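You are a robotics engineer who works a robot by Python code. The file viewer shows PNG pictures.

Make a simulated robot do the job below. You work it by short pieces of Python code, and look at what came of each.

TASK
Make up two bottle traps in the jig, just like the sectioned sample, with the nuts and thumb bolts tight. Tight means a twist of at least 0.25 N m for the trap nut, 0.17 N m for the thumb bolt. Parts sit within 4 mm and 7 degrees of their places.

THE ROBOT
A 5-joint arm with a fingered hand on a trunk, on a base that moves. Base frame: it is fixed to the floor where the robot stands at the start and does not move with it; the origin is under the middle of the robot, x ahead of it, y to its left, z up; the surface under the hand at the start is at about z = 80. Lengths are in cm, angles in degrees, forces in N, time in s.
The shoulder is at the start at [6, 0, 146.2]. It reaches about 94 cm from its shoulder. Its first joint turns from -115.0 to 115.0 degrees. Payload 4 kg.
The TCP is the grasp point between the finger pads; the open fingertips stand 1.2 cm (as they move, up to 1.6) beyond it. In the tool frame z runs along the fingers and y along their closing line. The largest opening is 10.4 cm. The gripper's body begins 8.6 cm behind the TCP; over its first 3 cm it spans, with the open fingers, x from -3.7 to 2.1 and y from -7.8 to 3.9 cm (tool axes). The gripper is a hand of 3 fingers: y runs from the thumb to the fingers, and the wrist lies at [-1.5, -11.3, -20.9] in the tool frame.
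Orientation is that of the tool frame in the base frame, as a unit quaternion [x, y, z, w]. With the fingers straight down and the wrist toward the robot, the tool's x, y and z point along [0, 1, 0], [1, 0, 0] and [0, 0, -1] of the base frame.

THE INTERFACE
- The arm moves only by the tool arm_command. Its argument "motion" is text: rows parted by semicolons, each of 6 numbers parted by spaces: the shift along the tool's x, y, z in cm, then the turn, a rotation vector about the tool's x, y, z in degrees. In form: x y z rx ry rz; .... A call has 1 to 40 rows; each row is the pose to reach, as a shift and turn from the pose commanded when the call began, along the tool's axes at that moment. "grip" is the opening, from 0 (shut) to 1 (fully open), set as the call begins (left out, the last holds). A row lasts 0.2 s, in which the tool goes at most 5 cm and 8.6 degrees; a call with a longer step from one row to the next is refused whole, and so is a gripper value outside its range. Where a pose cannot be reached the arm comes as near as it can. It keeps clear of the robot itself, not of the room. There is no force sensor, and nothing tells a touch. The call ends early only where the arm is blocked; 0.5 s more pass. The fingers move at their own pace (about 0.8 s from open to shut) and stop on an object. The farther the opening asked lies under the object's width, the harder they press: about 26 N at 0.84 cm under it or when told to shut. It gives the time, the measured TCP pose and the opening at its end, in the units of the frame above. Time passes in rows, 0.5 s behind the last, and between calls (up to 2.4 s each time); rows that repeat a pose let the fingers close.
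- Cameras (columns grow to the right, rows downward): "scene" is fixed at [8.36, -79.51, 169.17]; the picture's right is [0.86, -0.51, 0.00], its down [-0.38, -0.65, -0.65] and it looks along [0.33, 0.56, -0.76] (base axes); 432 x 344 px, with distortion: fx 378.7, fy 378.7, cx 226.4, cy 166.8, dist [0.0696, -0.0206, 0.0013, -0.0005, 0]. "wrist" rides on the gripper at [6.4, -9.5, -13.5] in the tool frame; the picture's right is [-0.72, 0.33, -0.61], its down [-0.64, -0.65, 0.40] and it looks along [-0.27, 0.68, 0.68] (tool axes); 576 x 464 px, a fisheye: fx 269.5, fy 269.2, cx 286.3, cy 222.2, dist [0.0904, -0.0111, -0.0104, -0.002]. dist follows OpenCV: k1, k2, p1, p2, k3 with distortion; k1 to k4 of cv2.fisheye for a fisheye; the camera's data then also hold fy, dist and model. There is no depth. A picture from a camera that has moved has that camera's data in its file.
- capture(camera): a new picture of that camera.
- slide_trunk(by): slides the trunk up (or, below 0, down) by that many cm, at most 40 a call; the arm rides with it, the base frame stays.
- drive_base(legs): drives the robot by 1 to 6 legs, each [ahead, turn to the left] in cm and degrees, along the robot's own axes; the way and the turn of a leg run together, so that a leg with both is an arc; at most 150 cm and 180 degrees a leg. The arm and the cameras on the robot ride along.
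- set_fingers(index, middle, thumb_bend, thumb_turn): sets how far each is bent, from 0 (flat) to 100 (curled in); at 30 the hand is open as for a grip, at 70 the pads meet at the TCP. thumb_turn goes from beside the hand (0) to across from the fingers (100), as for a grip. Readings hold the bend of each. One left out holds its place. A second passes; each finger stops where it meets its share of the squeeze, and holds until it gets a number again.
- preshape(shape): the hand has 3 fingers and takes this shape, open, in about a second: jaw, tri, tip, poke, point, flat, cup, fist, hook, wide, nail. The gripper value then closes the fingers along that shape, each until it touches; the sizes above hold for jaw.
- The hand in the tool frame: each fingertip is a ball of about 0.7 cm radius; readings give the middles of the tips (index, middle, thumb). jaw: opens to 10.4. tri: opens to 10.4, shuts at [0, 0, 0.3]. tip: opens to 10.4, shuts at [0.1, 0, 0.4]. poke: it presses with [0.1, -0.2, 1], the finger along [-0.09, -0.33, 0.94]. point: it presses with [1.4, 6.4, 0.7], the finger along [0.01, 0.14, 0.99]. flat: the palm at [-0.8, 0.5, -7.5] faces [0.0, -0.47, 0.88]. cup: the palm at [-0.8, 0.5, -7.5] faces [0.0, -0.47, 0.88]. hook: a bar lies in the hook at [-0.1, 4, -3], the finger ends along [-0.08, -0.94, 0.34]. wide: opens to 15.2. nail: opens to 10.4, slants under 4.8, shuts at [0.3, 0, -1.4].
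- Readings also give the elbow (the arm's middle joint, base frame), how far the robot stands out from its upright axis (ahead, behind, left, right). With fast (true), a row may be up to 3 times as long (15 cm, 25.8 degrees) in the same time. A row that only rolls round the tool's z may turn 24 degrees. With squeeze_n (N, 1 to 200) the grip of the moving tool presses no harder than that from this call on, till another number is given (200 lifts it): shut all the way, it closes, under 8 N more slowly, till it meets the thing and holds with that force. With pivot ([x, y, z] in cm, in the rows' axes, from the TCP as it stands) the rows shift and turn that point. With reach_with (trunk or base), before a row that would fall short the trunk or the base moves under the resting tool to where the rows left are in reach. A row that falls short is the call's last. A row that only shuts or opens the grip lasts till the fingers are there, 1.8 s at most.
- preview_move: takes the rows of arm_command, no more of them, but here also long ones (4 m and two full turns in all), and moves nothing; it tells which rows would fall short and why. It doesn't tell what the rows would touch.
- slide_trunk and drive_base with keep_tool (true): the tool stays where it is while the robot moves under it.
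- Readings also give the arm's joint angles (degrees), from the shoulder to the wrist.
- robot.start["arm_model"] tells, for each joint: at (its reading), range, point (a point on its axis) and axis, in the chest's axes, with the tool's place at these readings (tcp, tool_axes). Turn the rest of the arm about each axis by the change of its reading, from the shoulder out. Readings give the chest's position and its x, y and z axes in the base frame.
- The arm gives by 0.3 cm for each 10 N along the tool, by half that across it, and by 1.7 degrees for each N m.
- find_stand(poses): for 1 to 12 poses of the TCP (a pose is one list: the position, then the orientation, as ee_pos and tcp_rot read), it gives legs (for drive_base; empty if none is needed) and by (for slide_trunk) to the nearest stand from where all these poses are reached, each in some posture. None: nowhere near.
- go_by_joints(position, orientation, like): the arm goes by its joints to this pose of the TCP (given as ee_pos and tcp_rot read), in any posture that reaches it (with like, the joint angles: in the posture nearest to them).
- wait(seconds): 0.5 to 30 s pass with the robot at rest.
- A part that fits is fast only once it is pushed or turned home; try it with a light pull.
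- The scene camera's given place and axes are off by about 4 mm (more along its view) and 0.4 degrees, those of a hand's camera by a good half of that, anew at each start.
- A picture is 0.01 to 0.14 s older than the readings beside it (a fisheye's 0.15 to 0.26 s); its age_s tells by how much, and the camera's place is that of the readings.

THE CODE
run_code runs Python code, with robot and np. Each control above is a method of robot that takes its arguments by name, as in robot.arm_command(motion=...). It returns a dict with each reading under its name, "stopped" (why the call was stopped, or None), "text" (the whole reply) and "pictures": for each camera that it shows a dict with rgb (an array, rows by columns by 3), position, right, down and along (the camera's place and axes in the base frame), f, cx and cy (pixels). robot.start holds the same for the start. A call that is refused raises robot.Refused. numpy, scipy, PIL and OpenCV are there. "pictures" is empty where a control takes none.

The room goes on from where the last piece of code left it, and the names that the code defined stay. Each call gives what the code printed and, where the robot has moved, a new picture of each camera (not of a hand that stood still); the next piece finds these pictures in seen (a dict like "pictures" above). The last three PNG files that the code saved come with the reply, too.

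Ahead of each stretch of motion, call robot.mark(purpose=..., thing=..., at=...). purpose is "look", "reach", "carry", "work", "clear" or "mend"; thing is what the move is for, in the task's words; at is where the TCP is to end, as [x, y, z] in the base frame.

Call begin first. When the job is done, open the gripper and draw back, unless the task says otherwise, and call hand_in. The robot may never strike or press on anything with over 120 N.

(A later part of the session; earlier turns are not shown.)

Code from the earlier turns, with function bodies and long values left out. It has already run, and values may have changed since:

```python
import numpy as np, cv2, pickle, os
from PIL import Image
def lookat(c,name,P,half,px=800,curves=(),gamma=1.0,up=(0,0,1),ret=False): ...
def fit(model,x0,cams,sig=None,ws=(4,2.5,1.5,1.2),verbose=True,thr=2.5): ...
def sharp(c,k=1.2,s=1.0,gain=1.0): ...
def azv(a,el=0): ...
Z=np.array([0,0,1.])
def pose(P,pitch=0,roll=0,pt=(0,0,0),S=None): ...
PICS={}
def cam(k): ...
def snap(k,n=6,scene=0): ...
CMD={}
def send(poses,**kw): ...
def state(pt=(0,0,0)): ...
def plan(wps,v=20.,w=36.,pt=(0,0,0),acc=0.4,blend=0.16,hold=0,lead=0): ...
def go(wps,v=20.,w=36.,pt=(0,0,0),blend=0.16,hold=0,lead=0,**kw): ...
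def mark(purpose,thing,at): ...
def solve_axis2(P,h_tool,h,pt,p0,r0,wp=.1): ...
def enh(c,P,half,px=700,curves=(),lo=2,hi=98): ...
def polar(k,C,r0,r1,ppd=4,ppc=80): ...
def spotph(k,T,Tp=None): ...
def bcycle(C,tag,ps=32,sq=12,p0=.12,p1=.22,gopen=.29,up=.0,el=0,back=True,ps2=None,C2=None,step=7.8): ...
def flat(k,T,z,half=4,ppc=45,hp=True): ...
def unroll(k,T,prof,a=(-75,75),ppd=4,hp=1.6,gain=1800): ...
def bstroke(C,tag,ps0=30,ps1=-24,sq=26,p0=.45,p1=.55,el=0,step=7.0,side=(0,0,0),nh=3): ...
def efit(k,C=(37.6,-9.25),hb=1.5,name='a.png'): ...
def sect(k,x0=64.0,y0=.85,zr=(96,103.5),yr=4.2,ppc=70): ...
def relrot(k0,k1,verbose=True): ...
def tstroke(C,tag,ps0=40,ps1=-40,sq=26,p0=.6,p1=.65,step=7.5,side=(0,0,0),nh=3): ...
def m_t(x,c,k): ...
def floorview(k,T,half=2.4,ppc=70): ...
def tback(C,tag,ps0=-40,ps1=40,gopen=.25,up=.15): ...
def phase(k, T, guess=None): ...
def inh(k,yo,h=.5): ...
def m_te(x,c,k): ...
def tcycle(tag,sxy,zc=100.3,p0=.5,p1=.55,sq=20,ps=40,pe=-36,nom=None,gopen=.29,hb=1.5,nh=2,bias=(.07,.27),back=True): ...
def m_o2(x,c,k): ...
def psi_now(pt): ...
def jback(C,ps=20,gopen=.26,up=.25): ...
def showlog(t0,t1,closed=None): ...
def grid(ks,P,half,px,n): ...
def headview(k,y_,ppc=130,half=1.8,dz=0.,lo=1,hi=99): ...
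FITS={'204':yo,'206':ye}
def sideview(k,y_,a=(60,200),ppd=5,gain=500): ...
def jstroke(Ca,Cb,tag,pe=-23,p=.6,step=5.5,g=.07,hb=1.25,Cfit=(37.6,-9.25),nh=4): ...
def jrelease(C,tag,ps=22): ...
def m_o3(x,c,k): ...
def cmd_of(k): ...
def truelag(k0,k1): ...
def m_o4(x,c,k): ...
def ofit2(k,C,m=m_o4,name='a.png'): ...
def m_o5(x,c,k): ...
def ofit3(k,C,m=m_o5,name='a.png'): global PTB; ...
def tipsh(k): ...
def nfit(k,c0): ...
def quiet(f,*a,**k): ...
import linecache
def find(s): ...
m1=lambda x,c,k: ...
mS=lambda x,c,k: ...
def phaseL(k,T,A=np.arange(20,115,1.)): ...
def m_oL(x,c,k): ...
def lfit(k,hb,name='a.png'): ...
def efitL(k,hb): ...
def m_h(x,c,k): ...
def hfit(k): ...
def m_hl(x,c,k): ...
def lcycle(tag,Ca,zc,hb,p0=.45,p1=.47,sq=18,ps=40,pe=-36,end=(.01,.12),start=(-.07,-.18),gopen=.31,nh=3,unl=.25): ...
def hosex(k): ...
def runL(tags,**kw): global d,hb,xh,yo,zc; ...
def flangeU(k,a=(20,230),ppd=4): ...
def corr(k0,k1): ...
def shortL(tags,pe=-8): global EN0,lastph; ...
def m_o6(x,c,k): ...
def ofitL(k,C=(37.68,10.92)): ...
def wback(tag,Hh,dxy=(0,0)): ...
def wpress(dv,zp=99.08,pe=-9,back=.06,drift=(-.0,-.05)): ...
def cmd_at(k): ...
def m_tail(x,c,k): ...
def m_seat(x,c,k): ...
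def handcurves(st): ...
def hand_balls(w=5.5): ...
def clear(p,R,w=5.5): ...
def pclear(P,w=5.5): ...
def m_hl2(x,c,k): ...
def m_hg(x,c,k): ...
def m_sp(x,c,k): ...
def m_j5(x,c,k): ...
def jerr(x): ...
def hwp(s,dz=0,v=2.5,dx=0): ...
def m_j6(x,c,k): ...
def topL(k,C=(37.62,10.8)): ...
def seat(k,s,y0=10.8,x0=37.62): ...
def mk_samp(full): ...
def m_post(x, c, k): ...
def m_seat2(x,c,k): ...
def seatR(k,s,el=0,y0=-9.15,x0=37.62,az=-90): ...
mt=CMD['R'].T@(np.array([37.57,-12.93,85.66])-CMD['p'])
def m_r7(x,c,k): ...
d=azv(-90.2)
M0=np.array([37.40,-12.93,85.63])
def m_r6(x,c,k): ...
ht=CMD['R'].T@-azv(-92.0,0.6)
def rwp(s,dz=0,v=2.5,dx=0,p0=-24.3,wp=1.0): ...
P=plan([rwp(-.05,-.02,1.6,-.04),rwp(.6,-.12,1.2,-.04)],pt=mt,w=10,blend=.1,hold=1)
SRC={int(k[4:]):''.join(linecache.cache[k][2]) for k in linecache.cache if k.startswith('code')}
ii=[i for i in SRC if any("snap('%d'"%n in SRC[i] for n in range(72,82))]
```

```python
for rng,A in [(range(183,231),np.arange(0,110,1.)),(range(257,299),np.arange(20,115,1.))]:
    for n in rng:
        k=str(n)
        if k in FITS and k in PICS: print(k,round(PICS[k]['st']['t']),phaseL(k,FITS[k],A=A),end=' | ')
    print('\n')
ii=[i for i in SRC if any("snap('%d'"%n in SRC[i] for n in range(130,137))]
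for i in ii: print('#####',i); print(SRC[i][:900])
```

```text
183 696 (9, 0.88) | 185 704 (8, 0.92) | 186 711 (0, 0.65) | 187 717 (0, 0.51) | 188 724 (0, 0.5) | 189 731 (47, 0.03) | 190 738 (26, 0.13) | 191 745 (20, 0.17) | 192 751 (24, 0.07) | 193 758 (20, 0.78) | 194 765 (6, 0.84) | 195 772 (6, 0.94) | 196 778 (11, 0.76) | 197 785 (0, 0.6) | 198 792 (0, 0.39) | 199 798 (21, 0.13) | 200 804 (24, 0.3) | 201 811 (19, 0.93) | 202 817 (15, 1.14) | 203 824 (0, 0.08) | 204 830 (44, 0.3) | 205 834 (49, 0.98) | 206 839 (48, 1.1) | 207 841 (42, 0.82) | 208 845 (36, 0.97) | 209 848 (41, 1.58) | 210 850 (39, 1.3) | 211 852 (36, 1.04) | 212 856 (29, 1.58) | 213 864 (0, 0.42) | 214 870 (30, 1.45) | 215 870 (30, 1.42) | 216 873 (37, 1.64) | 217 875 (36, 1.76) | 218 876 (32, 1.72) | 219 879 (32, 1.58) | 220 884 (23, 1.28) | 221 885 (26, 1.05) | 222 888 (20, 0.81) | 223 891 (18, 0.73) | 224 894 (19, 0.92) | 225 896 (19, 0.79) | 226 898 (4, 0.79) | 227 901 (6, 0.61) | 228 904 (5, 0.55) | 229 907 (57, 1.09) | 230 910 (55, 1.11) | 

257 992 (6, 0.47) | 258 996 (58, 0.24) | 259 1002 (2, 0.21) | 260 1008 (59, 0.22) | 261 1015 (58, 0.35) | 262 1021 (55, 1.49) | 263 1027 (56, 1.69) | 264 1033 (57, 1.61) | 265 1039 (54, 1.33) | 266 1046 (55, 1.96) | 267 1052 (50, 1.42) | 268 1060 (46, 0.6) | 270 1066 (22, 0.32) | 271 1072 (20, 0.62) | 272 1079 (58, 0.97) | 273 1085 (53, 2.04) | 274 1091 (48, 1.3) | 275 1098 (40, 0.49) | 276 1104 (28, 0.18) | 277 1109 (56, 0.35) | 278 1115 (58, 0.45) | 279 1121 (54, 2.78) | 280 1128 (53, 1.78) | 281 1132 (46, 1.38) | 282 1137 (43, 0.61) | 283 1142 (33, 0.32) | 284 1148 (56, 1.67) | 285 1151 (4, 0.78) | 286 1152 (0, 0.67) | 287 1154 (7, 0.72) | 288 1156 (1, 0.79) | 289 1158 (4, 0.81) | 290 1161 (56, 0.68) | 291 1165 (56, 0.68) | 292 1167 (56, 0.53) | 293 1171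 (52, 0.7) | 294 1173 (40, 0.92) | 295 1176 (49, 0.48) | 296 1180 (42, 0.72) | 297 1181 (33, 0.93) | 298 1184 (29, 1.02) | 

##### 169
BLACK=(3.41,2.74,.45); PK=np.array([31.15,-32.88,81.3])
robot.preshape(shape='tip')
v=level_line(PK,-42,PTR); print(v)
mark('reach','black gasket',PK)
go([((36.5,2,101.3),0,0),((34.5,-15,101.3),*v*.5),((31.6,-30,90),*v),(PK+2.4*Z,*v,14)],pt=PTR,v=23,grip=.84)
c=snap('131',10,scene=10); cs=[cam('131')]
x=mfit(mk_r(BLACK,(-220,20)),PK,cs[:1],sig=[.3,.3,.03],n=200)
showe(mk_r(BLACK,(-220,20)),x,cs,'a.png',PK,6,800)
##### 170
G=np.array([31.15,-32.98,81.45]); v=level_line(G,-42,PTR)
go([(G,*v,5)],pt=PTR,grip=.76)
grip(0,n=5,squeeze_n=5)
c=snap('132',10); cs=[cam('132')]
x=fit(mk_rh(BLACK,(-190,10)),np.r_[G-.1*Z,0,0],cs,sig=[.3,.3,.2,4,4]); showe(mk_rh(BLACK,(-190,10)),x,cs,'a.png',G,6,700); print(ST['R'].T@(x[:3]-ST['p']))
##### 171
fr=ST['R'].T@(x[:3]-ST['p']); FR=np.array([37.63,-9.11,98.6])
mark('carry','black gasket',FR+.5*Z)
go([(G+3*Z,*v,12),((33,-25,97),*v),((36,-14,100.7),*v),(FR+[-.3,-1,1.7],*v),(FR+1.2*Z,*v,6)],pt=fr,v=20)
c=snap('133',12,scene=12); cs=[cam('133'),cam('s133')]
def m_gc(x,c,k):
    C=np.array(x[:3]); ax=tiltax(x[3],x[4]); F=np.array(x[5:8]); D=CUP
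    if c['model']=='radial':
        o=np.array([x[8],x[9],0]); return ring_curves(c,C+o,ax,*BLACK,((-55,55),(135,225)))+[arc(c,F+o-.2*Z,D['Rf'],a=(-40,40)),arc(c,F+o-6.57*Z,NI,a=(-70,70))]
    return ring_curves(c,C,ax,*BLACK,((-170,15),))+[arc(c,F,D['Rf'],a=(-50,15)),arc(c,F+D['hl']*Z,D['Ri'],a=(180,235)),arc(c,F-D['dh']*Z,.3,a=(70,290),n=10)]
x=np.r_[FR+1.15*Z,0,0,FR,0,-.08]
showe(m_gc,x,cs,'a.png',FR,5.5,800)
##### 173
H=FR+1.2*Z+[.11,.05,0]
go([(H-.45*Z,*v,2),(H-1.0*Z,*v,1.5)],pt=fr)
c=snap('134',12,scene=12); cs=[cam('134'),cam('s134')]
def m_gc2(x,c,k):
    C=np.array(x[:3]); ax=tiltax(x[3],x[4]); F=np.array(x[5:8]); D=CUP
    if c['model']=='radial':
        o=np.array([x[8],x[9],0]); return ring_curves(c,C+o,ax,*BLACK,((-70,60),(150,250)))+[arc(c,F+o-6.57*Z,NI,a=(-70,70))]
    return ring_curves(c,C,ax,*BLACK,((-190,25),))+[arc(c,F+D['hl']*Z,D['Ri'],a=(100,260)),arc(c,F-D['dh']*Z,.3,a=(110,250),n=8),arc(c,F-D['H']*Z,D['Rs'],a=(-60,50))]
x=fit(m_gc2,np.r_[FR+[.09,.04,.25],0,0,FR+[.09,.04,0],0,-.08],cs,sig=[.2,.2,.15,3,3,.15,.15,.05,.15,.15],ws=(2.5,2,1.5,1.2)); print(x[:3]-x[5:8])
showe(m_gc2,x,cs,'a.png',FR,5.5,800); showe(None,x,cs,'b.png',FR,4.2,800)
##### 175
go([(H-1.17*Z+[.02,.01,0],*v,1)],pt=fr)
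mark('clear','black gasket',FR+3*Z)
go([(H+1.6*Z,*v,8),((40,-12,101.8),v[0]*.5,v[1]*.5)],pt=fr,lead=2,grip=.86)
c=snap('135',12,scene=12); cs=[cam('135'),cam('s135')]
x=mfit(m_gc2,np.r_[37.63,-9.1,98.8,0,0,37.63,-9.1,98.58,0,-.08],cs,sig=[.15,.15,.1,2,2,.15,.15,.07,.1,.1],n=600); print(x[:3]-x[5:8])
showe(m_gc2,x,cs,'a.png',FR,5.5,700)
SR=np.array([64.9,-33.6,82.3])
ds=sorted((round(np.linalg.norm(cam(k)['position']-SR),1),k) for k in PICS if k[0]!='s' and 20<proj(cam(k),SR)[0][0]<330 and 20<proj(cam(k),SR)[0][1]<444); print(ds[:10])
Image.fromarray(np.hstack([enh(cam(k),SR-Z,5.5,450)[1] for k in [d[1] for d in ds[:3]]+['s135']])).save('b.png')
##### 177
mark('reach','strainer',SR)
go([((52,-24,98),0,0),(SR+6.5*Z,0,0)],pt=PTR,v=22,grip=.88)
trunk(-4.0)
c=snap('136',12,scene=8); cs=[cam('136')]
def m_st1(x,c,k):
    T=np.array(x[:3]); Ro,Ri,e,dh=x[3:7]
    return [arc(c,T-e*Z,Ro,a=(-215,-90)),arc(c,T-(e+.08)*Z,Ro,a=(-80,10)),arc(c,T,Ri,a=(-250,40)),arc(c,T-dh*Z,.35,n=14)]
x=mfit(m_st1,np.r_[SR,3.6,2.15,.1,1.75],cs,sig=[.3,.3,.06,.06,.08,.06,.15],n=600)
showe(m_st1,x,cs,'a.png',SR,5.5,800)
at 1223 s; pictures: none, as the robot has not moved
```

```python
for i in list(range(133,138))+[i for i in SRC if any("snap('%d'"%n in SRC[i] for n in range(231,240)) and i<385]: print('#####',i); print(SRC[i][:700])
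showlog(910,945); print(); showlog(300,311)
```

```text
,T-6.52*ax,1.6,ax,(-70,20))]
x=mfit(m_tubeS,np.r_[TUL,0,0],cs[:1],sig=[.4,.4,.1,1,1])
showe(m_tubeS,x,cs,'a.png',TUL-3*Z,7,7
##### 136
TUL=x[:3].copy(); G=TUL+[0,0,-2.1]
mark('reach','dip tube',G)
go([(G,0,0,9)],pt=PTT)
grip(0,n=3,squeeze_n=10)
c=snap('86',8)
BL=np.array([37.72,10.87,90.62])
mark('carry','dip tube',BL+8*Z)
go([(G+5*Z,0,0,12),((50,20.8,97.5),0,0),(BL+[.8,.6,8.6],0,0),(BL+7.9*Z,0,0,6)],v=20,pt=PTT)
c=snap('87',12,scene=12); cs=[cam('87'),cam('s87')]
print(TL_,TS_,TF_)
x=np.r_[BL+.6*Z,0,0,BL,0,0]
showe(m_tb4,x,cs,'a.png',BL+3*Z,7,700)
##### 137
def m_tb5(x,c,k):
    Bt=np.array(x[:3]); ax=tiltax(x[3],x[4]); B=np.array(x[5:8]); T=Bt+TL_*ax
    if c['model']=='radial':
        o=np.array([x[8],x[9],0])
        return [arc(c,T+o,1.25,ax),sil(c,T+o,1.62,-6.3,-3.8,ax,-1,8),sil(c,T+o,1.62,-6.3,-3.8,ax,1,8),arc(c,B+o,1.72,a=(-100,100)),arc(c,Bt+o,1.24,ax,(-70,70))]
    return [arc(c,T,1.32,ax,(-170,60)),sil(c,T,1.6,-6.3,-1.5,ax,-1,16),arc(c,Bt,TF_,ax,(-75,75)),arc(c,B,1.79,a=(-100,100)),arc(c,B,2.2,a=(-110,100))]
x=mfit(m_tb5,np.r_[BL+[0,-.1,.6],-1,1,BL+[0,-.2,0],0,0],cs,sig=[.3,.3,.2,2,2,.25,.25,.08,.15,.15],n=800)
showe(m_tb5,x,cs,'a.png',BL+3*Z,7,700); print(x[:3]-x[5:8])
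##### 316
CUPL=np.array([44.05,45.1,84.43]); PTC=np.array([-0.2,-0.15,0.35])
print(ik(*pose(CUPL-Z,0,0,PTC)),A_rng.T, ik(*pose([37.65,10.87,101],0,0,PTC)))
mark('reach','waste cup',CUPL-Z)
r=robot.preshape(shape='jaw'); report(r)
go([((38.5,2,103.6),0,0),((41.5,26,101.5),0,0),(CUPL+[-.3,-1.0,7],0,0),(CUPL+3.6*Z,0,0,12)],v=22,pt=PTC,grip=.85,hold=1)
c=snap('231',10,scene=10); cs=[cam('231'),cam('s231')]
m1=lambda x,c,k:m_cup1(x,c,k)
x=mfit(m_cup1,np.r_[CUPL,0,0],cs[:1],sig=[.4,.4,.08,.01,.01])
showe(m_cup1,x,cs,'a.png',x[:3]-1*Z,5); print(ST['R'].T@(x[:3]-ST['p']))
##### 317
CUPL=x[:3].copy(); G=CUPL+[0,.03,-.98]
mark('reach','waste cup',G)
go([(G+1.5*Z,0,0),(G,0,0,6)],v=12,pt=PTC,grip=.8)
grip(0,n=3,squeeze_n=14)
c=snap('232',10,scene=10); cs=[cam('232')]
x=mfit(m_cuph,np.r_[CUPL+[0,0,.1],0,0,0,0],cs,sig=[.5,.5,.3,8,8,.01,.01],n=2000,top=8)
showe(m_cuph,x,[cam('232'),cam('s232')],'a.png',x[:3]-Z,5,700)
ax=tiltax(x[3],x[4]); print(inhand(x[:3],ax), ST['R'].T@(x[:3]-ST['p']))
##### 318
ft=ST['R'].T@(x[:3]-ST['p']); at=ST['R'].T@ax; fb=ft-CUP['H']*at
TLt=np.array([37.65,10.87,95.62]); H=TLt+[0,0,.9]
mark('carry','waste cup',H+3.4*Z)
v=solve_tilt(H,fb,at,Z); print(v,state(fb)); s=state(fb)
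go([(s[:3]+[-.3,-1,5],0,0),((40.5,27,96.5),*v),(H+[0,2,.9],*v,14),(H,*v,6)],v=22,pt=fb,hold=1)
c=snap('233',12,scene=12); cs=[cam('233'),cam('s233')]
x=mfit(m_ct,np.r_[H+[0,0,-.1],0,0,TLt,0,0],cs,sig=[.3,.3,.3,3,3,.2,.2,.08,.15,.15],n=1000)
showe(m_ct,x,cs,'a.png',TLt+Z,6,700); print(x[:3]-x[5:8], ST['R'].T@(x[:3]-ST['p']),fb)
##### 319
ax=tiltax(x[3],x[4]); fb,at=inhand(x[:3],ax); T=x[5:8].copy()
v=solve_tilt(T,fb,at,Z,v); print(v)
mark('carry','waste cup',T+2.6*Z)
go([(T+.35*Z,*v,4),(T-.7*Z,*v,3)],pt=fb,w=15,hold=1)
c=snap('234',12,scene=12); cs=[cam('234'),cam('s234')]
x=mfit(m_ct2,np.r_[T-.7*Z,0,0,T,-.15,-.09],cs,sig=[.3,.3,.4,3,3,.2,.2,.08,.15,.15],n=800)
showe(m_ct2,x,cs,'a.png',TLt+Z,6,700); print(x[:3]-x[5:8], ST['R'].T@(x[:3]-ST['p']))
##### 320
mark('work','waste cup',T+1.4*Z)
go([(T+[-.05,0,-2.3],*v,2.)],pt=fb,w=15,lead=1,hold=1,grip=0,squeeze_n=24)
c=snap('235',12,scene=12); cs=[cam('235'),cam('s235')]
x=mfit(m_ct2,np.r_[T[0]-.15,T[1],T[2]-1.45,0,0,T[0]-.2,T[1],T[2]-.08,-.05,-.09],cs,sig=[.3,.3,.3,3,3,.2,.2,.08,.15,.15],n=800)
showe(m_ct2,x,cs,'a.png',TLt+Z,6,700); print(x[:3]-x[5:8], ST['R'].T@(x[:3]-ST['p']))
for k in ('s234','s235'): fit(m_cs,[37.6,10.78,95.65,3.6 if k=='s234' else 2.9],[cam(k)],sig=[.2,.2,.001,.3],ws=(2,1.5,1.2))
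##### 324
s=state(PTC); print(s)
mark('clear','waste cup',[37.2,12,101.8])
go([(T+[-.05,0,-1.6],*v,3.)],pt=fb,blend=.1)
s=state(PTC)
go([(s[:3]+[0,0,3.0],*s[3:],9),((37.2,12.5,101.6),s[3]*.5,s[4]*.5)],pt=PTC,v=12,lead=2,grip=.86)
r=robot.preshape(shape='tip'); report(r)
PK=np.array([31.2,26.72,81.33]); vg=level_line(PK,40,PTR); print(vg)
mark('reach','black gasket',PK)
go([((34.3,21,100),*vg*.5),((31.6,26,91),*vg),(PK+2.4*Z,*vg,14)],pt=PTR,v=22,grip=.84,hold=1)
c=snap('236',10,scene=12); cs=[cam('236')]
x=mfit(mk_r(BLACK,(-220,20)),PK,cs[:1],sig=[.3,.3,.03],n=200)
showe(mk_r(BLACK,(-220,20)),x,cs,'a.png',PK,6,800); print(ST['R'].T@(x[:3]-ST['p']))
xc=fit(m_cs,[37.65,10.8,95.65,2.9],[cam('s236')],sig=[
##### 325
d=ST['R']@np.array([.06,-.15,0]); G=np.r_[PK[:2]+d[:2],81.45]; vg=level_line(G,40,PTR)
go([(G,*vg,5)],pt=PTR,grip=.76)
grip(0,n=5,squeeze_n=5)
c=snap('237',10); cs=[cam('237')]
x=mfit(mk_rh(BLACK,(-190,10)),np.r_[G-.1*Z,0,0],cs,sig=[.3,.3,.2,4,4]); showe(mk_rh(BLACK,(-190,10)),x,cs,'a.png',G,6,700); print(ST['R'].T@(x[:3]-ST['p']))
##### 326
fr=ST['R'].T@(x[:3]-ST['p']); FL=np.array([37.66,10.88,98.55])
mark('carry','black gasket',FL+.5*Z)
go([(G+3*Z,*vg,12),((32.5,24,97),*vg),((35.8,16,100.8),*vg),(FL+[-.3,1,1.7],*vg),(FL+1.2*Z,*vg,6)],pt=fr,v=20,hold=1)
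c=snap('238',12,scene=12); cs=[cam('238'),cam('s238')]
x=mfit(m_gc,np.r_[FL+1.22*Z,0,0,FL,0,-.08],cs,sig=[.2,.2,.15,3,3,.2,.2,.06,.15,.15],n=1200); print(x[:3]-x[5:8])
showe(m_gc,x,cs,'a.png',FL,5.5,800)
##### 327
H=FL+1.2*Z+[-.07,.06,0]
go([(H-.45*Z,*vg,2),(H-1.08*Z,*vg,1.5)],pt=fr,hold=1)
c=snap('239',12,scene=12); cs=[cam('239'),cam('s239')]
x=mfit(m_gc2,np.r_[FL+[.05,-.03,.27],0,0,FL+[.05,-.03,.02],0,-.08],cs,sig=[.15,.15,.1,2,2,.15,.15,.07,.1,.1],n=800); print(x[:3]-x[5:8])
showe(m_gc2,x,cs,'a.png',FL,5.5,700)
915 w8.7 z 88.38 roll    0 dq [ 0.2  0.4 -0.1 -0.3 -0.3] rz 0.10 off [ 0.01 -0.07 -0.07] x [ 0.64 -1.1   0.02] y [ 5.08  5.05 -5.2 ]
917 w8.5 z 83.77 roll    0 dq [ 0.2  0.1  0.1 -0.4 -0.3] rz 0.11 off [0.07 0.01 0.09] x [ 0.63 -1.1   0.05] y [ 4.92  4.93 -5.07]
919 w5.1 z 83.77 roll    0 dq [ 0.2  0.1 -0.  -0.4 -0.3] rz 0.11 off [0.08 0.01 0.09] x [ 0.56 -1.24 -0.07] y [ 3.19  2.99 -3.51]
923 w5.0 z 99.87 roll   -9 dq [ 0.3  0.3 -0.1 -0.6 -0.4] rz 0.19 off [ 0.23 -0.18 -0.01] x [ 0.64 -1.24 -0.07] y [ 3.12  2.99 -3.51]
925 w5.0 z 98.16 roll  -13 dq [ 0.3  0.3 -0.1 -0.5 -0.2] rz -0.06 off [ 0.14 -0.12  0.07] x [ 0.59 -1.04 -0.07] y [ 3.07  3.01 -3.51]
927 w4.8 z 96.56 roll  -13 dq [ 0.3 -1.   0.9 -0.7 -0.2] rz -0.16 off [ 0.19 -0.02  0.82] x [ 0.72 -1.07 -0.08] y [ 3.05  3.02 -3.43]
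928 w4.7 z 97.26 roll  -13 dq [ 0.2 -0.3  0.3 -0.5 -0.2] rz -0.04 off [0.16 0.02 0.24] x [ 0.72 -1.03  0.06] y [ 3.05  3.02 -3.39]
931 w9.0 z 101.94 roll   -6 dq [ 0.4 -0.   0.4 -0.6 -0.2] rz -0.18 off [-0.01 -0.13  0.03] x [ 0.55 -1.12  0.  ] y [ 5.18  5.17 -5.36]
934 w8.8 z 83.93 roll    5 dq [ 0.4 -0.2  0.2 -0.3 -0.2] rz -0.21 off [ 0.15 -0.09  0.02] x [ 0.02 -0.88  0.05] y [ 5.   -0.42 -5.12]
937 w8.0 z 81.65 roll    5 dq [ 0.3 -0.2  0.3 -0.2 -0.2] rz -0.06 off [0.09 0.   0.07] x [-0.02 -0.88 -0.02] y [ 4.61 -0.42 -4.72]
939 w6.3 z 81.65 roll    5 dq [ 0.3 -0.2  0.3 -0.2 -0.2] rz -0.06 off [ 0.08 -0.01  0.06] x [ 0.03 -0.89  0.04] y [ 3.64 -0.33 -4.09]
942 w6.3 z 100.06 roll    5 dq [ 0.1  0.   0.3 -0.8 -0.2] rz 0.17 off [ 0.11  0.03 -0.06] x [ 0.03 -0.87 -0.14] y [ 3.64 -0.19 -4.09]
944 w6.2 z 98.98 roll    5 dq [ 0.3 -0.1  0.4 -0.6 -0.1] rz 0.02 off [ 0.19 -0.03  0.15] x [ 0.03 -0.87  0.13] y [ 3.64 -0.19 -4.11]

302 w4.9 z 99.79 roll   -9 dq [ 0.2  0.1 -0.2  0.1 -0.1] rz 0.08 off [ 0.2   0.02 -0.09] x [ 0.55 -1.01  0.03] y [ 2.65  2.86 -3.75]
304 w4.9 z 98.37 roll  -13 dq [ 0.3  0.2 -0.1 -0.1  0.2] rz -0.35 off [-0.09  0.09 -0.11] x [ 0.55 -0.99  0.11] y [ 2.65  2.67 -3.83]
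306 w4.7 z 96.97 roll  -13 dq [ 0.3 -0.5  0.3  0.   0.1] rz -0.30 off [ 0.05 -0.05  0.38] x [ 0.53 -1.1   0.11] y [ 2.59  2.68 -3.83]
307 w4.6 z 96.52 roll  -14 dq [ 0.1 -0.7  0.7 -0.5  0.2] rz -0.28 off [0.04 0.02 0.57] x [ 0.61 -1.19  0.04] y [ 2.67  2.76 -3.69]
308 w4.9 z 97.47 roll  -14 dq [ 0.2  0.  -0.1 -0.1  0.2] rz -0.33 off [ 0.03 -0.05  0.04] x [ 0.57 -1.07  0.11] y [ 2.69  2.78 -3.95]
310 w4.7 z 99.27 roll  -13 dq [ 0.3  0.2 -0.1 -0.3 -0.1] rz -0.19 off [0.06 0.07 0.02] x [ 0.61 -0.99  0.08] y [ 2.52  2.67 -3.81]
at 1223 s; pictures: none, as the robot has not moved
```

```python
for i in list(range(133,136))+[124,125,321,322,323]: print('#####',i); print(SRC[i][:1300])
ks=['s73','s74','s75','s76','s78','s81','s82','s83','s84']; ks=[k for k in ks if k in PICS]
ims=[]
for k in ks:
    im=np.ascontiguousarray(lookat(sharp(cam(k),.8,gain=1.3),None,[37.6,-10,91],11,420,gamma=.7,ret=True)[1]); cv2.putText(im,k,(5,25),0,.8,(255,255,0),2); ims.append(im)
while len(ims)%3: ims.append(np.zeros_like(ims[0]))
Image.fromarray(np.vstack([np.hstack(ims[i:i+3]) for i in range(0,len(ims),3)])).save('a.png')
```

```text
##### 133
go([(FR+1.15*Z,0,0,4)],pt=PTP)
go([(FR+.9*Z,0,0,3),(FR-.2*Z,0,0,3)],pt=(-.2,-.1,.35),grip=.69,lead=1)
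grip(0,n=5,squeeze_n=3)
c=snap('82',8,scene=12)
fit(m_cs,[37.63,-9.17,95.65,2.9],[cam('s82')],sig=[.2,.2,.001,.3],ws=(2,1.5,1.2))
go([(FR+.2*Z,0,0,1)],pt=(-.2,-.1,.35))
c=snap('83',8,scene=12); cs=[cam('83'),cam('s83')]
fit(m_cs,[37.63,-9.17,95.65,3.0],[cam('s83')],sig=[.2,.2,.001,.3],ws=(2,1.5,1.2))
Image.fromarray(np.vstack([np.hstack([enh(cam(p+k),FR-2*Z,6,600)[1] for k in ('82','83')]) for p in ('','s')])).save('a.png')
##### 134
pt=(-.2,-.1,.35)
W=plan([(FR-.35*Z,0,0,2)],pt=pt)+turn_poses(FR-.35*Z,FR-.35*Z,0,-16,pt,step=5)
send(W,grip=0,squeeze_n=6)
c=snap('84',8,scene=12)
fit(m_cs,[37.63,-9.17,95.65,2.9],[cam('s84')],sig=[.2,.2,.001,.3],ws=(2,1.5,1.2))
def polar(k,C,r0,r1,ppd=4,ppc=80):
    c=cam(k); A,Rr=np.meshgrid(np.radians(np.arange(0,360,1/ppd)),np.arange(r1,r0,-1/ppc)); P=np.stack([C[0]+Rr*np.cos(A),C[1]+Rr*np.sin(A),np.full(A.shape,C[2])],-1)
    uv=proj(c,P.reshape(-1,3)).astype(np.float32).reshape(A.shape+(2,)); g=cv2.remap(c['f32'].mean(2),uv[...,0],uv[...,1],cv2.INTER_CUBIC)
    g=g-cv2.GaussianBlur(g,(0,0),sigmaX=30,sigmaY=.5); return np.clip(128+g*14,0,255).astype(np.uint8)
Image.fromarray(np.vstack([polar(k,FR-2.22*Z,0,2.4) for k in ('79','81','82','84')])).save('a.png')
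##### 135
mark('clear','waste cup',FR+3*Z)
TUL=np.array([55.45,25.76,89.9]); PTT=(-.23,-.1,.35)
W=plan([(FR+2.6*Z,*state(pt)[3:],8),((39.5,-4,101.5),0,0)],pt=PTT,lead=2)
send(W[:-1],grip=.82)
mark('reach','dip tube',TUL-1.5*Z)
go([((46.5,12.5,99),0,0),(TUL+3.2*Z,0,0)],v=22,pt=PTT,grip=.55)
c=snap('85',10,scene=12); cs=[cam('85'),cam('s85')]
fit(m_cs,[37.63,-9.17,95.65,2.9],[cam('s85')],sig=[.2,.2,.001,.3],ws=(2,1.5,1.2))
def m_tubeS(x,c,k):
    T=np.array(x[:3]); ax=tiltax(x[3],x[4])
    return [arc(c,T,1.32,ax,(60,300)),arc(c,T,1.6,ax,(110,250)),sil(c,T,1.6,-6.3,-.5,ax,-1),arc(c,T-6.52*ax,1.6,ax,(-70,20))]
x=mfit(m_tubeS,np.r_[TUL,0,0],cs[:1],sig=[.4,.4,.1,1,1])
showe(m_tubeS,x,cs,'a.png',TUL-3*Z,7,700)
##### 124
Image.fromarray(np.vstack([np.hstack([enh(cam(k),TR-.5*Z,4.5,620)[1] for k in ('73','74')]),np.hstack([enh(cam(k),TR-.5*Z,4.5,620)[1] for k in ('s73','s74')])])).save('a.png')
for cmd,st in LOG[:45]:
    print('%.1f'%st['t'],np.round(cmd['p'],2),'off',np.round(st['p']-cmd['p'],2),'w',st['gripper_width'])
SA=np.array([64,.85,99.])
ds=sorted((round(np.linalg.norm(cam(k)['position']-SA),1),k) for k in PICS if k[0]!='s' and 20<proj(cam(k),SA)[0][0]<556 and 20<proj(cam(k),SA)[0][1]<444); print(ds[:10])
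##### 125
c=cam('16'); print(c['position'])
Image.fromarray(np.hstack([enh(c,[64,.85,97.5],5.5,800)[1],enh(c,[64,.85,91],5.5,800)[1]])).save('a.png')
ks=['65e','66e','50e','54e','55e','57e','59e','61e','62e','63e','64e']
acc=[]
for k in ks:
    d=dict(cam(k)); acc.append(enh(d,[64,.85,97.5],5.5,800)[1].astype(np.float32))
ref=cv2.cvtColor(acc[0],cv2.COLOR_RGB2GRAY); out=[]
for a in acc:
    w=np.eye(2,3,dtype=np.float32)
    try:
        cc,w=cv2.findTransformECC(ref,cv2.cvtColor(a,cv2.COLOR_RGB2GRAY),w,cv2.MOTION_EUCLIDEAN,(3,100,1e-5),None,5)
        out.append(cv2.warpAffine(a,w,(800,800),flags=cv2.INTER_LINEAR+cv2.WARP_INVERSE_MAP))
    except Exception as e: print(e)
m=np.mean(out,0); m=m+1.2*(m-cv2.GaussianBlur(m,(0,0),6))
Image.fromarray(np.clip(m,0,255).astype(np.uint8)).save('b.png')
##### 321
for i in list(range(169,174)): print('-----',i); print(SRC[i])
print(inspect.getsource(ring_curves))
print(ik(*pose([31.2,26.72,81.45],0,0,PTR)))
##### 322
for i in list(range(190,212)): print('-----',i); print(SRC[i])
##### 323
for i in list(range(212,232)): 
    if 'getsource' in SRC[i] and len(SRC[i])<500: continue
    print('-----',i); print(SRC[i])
at 1223 s; pictures: a.png
```

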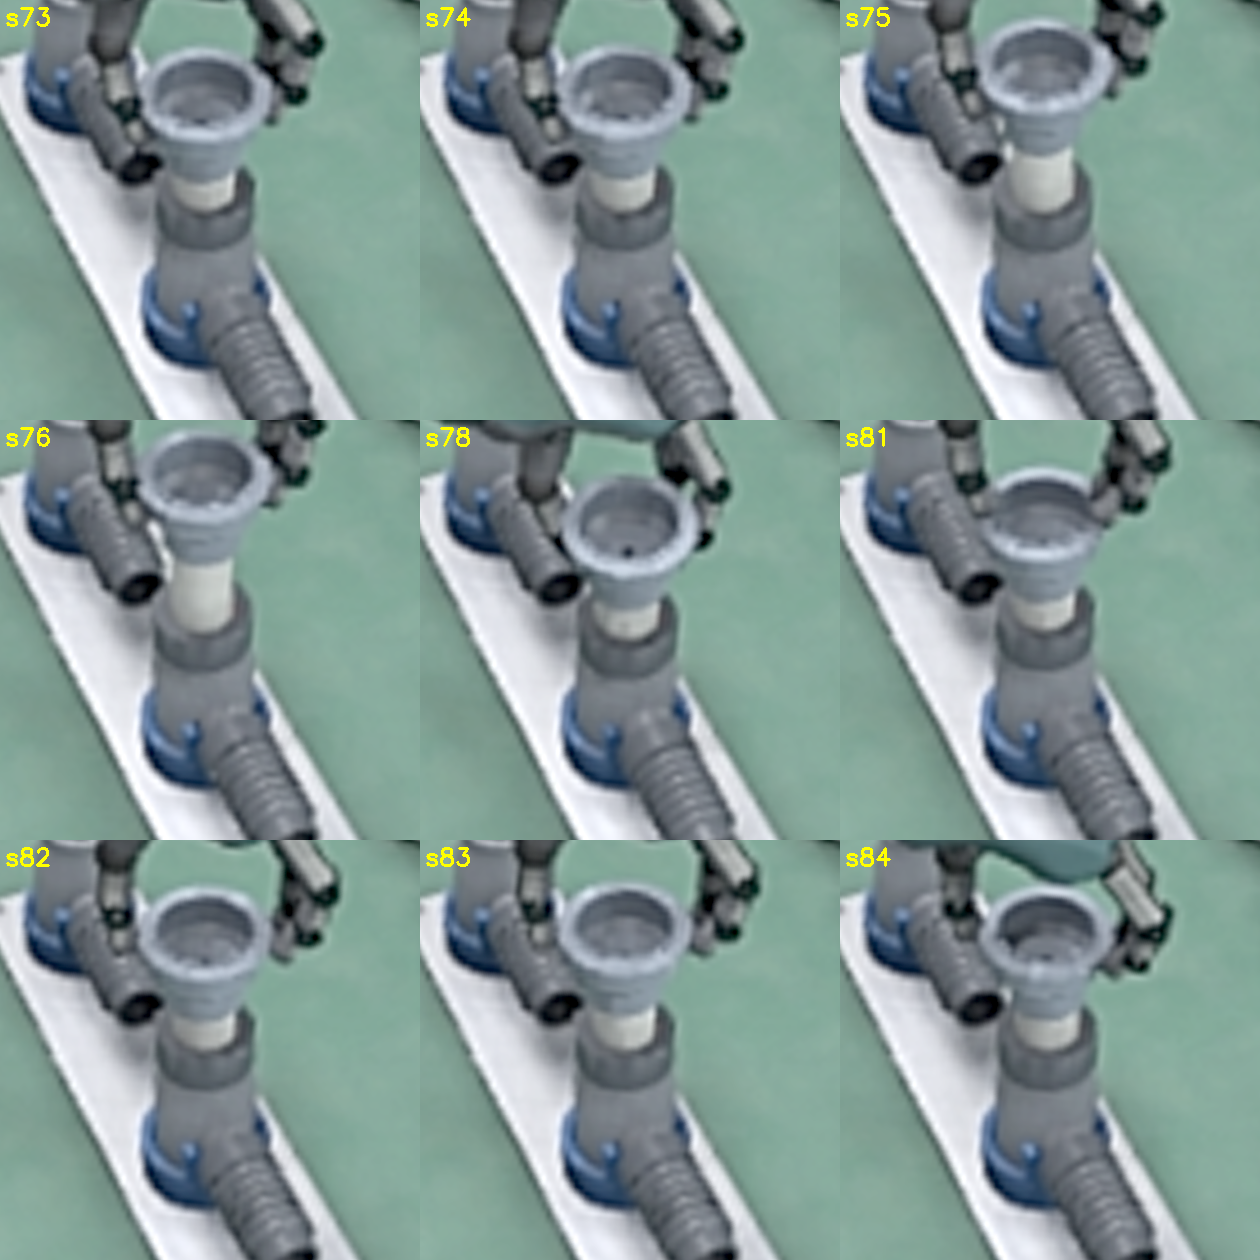

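```python
FRc=np.array([37.63,-9.11,98.6])
Image.fromarray(np.vstack([polar(k,FRc-2.22*Z,0,2.4) for k in ('79','81','82','84')])).save('b.png')
Image.fromarray(np.hstack([enh(cam(k),FRc-1*Z,4.2,600)[1] for k in ('82','83','84')])).save('a.png')
showlog(822,892,closed=2.8)
ii=[i for i in SRC if any(("'%d'"%n in SRC[i] and ('send(' in SRC[i] or 'go(' in SRC[i] or 'cycle' in SRC[i])) for n in range(205,223)) and i<305]
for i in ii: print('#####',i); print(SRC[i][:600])
```

```text
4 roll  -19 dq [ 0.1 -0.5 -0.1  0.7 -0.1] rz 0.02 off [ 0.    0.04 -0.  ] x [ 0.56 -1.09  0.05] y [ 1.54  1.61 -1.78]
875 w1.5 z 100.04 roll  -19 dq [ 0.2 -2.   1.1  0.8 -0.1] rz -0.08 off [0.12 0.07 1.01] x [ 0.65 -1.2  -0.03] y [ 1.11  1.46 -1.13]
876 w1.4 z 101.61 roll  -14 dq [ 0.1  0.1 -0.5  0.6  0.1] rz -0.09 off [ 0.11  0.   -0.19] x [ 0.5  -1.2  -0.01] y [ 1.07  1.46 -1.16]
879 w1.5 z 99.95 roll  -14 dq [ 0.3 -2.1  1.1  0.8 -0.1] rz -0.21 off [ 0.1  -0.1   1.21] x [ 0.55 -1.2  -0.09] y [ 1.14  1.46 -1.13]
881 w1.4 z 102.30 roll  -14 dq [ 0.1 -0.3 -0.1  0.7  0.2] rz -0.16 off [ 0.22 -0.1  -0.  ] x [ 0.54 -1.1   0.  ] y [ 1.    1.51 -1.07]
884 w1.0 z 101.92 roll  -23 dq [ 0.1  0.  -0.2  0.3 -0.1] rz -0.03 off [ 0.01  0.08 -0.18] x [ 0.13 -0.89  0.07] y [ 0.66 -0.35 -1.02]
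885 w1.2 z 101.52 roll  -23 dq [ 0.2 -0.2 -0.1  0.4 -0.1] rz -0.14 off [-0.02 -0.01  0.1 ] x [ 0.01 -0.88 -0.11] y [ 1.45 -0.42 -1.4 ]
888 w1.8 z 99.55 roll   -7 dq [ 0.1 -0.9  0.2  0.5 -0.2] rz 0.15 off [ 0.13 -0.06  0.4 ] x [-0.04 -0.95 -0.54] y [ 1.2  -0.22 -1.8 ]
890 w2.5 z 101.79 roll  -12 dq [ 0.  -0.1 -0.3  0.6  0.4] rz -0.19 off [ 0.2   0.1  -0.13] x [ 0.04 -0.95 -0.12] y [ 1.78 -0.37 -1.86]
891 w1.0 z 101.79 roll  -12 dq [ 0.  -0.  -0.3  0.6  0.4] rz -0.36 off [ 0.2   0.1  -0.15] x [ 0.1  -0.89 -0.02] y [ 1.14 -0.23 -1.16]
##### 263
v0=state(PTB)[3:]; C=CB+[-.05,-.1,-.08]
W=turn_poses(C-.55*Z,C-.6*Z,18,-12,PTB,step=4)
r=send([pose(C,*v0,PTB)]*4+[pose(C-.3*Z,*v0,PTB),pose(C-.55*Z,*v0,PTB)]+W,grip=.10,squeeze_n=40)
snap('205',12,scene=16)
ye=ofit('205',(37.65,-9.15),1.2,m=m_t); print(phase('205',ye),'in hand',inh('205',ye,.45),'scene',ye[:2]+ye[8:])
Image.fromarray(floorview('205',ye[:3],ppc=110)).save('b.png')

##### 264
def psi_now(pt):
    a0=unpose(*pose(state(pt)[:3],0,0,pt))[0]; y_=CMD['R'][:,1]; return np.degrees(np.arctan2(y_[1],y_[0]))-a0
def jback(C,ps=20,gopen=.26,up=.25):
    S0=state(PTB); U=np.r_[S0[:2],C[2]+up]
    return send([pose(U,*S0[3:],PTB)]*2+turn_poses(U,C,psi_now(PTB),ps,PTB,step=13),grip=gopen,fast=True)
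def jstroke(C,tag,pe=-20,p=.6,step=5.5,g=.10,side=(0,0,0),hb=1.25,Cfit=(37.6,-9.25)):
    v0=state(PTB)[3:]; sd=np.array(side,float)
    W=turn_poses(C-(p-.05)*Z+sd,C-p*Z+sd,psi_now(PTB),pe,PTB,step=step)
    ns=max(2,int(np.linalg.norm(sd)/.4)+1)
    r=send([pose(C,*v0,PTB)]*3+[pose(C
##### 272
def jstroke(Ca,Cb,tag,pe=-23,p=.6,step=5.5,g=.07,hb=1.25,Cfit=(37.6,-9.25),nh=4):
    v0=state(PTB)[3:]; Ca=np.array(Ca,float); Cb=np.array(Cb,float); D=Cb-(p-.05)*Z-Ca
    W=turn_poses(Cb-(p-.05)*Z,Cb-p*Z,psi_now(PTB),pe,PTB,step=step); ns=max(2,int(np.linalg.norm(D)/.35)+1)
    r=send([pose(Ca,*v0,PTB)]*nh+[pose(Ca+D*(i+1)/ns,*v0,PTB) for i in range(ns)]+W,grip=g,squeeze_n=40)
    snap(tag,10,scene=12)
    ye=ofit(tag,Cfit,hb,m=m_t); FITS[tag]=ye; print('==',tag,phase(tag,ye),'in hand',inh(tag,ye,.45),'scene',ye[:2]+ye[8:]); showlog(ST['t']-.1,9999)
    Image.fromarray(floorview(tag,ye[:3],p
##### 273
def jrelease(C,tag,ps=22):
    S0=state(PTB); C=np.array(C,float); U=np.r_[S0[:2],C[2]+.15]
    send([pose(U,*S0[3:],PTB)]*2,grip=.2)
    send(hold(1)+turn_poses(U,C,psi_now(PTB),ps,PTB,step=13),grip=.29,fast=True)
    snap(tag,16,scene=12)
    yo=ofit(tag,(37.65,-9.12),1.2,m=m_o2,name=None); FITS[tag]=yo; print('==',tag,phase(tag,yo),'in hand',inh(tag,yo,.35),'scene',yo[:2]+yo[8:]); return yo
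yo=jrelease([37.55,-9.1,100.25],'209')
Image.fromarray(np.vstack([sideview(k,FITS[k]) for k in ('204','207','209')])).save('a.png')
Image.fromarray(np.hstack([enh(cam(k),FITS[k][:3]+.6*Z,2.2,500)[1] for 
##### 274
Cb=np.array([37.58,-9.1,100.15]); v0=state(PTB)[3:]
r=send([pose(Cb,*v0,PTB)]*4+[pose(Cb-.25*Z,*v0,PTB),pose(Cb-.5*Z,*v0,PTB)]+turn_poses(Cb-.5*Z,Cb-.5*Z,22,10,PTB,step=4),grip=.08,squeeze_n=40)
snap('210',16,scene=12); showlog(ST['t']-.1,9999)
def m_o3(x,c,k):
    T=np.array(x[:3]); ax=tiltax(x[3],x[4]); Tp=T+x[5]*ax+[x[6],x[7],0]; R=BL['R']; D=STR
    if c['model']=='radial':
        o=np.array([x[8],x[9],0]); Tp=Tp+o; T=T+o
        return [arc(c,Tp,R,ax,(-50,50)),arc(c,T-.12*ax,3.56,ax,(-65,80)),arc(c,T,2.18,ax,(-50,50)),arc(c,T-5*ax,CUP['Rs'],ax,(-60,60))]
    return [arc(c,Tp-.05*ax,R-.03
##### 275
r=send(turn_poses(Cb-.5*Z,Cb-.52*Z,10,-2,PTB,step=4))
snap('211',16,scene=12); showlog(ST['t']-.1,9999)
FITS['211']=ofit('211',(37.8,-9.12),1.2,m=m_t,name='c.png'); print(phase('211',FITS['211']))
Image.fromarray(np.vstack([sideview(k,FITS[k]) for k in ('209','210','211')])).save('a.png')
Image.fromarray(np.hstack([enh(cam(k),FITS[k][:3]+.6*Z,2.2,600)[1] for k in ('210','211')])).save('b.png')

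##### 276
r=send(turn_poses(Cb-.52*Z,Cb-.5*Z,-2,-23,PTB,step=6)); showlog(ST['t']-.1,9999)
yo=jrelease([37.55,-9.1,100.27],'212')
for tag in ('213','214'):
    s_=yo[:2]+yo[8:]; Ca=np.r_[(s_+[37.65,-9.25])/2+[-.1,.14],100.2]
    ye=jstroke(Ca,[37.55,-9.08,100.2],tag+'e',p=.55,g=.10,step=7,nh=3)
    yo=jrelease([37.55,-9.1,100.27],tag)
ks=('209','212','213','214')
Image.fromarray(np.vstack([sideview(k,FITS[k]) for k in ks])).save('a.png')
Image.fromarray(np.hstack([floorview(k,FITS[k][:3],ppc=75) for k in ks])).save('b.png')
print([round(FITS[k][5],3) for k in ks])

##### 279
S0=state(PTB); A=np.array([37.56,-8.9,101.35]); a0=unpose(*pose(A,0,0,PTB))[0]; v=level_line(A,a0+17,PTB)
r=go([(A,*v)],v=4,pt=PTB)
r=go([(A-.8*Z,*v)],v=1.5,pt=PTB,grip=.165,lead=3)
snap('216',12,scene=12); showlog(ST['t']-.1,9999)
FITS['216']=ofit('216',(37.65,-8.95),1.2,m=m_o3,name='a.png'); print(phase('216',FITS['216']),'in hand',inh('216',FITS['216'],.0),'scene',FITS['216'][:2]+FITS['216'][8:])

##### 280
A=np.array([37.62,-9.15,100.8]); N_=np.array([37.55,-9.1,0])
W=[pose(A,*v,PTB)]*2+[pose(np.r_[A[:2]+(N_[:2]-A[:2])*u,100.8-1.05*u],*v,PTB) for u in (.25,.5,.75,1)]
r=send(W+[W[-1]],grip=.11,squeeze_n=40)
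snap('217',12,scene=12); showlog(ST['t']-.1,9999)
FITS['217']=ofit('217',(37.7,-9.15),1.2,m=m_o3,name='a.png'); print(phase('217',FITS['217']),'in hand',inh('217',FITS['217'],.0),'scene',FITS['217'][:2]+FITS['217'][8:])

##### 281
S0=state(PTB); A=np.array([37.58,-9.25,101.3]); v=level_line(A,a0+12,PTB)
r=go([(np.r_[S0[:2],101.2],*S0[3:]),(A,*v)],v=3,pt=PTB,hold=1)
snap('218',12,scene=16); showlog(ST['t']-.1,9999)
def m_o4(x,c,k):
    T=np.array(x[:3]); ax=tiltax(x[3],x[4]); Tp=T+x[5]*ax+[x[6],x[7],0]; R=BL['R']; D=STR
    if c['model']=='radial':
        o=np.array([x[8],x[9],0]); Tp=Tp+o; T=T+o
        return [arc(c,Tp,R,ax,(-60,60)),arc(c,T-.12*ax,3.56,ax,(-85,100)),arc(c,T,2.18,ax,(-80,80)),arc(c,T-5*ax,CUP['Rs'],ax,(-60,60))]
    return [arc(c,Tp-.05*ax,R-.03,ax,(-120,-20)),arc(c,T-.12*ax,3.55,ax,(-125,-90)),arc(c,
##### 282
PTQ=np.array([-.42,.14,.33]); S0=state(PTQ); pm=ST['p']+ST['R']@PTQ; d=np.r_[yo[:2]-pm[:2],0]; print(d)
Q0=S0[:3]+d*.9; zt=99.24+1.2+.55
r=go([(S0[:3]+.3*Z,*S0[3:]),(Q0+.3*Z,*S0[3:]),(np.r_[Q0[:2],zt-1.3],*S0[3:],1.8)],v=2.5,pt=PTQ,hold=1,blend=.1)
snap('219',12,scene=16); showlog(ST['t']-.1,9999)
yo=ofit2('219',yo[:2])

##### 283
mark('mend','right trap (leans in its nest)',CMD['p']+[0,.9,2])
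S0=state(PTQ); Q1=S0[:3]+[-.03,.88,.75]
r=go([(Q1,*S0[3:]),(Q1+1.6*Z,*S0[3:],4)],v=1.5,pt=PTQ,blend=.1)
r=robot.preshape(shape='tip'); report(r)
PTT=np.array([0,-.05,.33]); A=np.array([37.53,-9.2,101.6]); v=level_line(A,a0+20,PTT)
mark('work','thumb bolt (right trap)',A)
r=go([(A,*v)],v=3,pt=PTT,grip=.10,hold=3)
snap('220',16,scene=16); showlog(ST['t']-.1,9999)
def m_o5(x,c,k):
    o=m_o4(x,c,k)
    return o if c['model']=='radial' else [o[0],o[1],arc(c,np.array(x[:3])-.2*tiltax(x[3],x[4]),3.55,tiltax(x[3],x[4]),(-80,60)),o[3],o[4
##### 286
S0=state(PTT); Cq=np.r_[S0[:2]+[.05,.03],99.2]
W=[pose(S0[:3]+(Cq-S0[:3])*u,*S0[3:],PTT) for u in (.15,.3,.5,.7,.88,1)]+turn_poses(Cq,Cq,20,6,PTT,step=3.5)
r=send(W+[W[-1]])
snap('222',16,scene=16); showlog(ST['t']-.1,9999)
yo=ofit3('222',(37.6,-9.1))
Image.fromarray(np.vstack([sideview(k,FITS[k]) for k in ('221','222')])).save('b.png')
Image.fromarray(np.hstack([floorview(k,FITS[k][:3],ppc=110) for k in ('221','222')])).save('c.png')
at 1223 s; pictures: b.png, a.png
```

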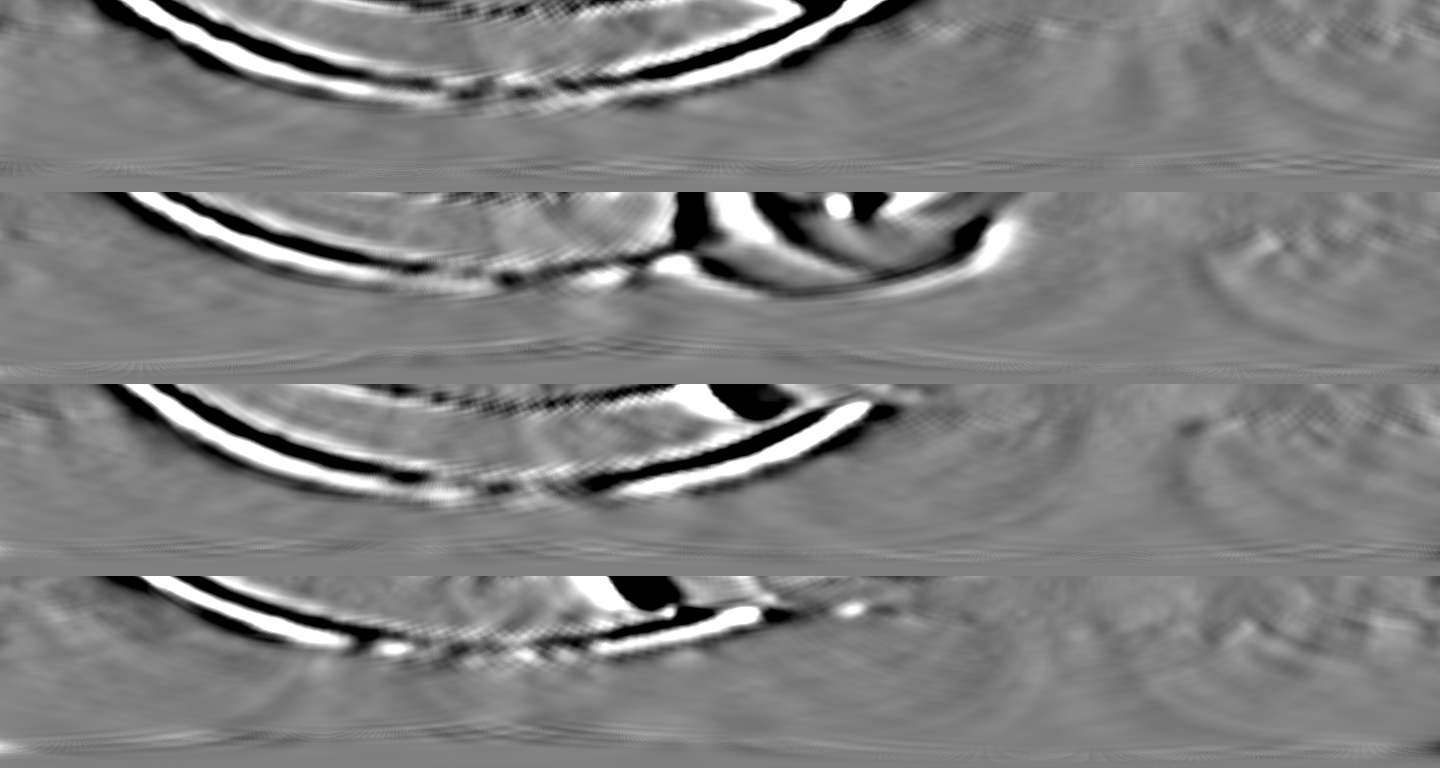

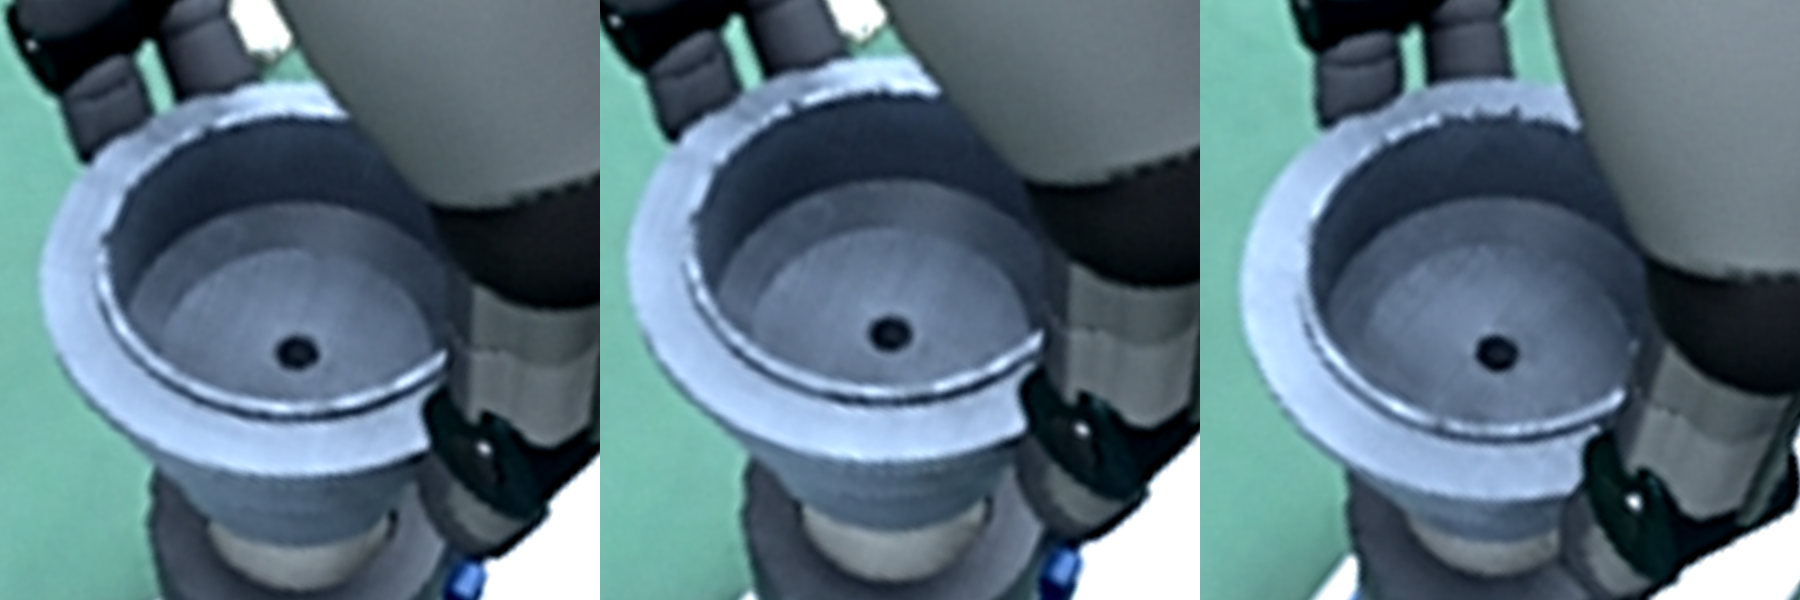

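```python
mark('clear','right outlet hose',[37.3,-20.5,97])
r=go([rwp(.05,-.12,1.2,-.02)],pt=mt,w=10,blend=.08)
PTC=np.array([-.2,-.12,.35]); S0=state(PTC); print(S0)
CR=np.array([37.62,-9.12,98.55])
wps=[(S0[:3]+[-.1,-1.4,2.6],S0[3],S0[4],8),([37.3,-20.8,94],-17,-15,14),([37.4,-19.0,101.5],-9,-8),([37.6,-13.5,104.0],-2,-2),(CR+[0,0,3.9],0,0,12)]
P=plan(wps,pt=PTC,v=18,lead=3)
cl=pclear(P,8.9); print(len(P),cl)
assert min(c_[0] for c_ in cl)>1.0
mark('reach','waste cup',CR)
r=send(P+[P[-1]],grip=.86,squeeze_n=6)
snap('316',12,scene=12)
print('R top',topL('316',(37.6,-9.3)),'L top',topL('316'))
y_=ofit3('316',[37.62,-9.12])
Image.fromarray(lookat(sharp(cam('s316'),.8,gain=1.3),None,[37.6,-2,90],20,900,gamma=.7,ret=True)[1]).save('b.png')
print(fit(m_tail,[37.45,-20.4,85.6,-91,0],[cam('s316')],sig=[.3,.3,.01,1.5,.3],ws=(2,1.5,1.2),verbose=False))
```

```text
t 1223.5 stop=None p [ 37.55 -18.37  85.6 ] off [-0.01 -0.12 -0.02] rot [-0.12 -0.14  0.28] w 3.27 bend [60.0, 58.0, 55.0, 100.0] tips [[0.56, 2.05, 0.35], [-1.13, 2.29, 0.41], [0.11, -2.71, 0.33]]
[ 37.47 -18.54  85.32 -23.98 -19.84]
17 [(1.45, 'R palm'), (1.45, 'R palm'), (1.45, 'R palm'), (1.47, 'R palm'), (1.53, 'R palm'), (1.38, 'R palm'), (1.28, 'R palm'), (1.54, 'R palm'), (2.69, 'R palm'), (4.34, 'R thumb'), (4.08, 'R thumb tip'), (3.12, 'R thumb tip'), (2.92, 'R thumb tip'), (2.97, 'R thumb tip'), (2.66, 'R thumb tip'), (2.52, 'R thumb tip'), (2.5, 'R thumb tip')]
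t 1228.2 stop=None p [ 37.86  -8.97 102.94] off [ 0.06 -0.    0.14] rot [ 0.    0.   -0.03] w 8.99 bend [35.0, 36.0, 36.0, 98.0] tips [[0.55, 5.24, 0.38], [-1.15, 5.18, 0.39], [0.04, -5.26, 0.31]]
R top [37.61 -9.34] L top [37.06 11.09]
fit [37.566, -9.24, 99.257, -0.933, 0.417, 1.184, -0.003, 0.004, 0.049, -0.11] sd [0.02, 0.02, 0.04, 0.42, 0.35, 0.03, 0.02, 0.02, 0.04, 0.06] med px [[0.32, 0.28, 0.35, 0.18, 0.5], [0.17, 0.12, 0.07, 0.2]]
  index height 3.21 radius 5.56
  middle height 3.20 radius 5.49
  thumb height 3.46 radius 5.02
== 316 (53, 1.36) pt - axis [0.17 0.31] scene [37.62 -9.35]
[ 37.47 -20.42  85.6  -90.33   0.03]
at 1228 s; pictures: scene, wrist, a.png, b.png
```

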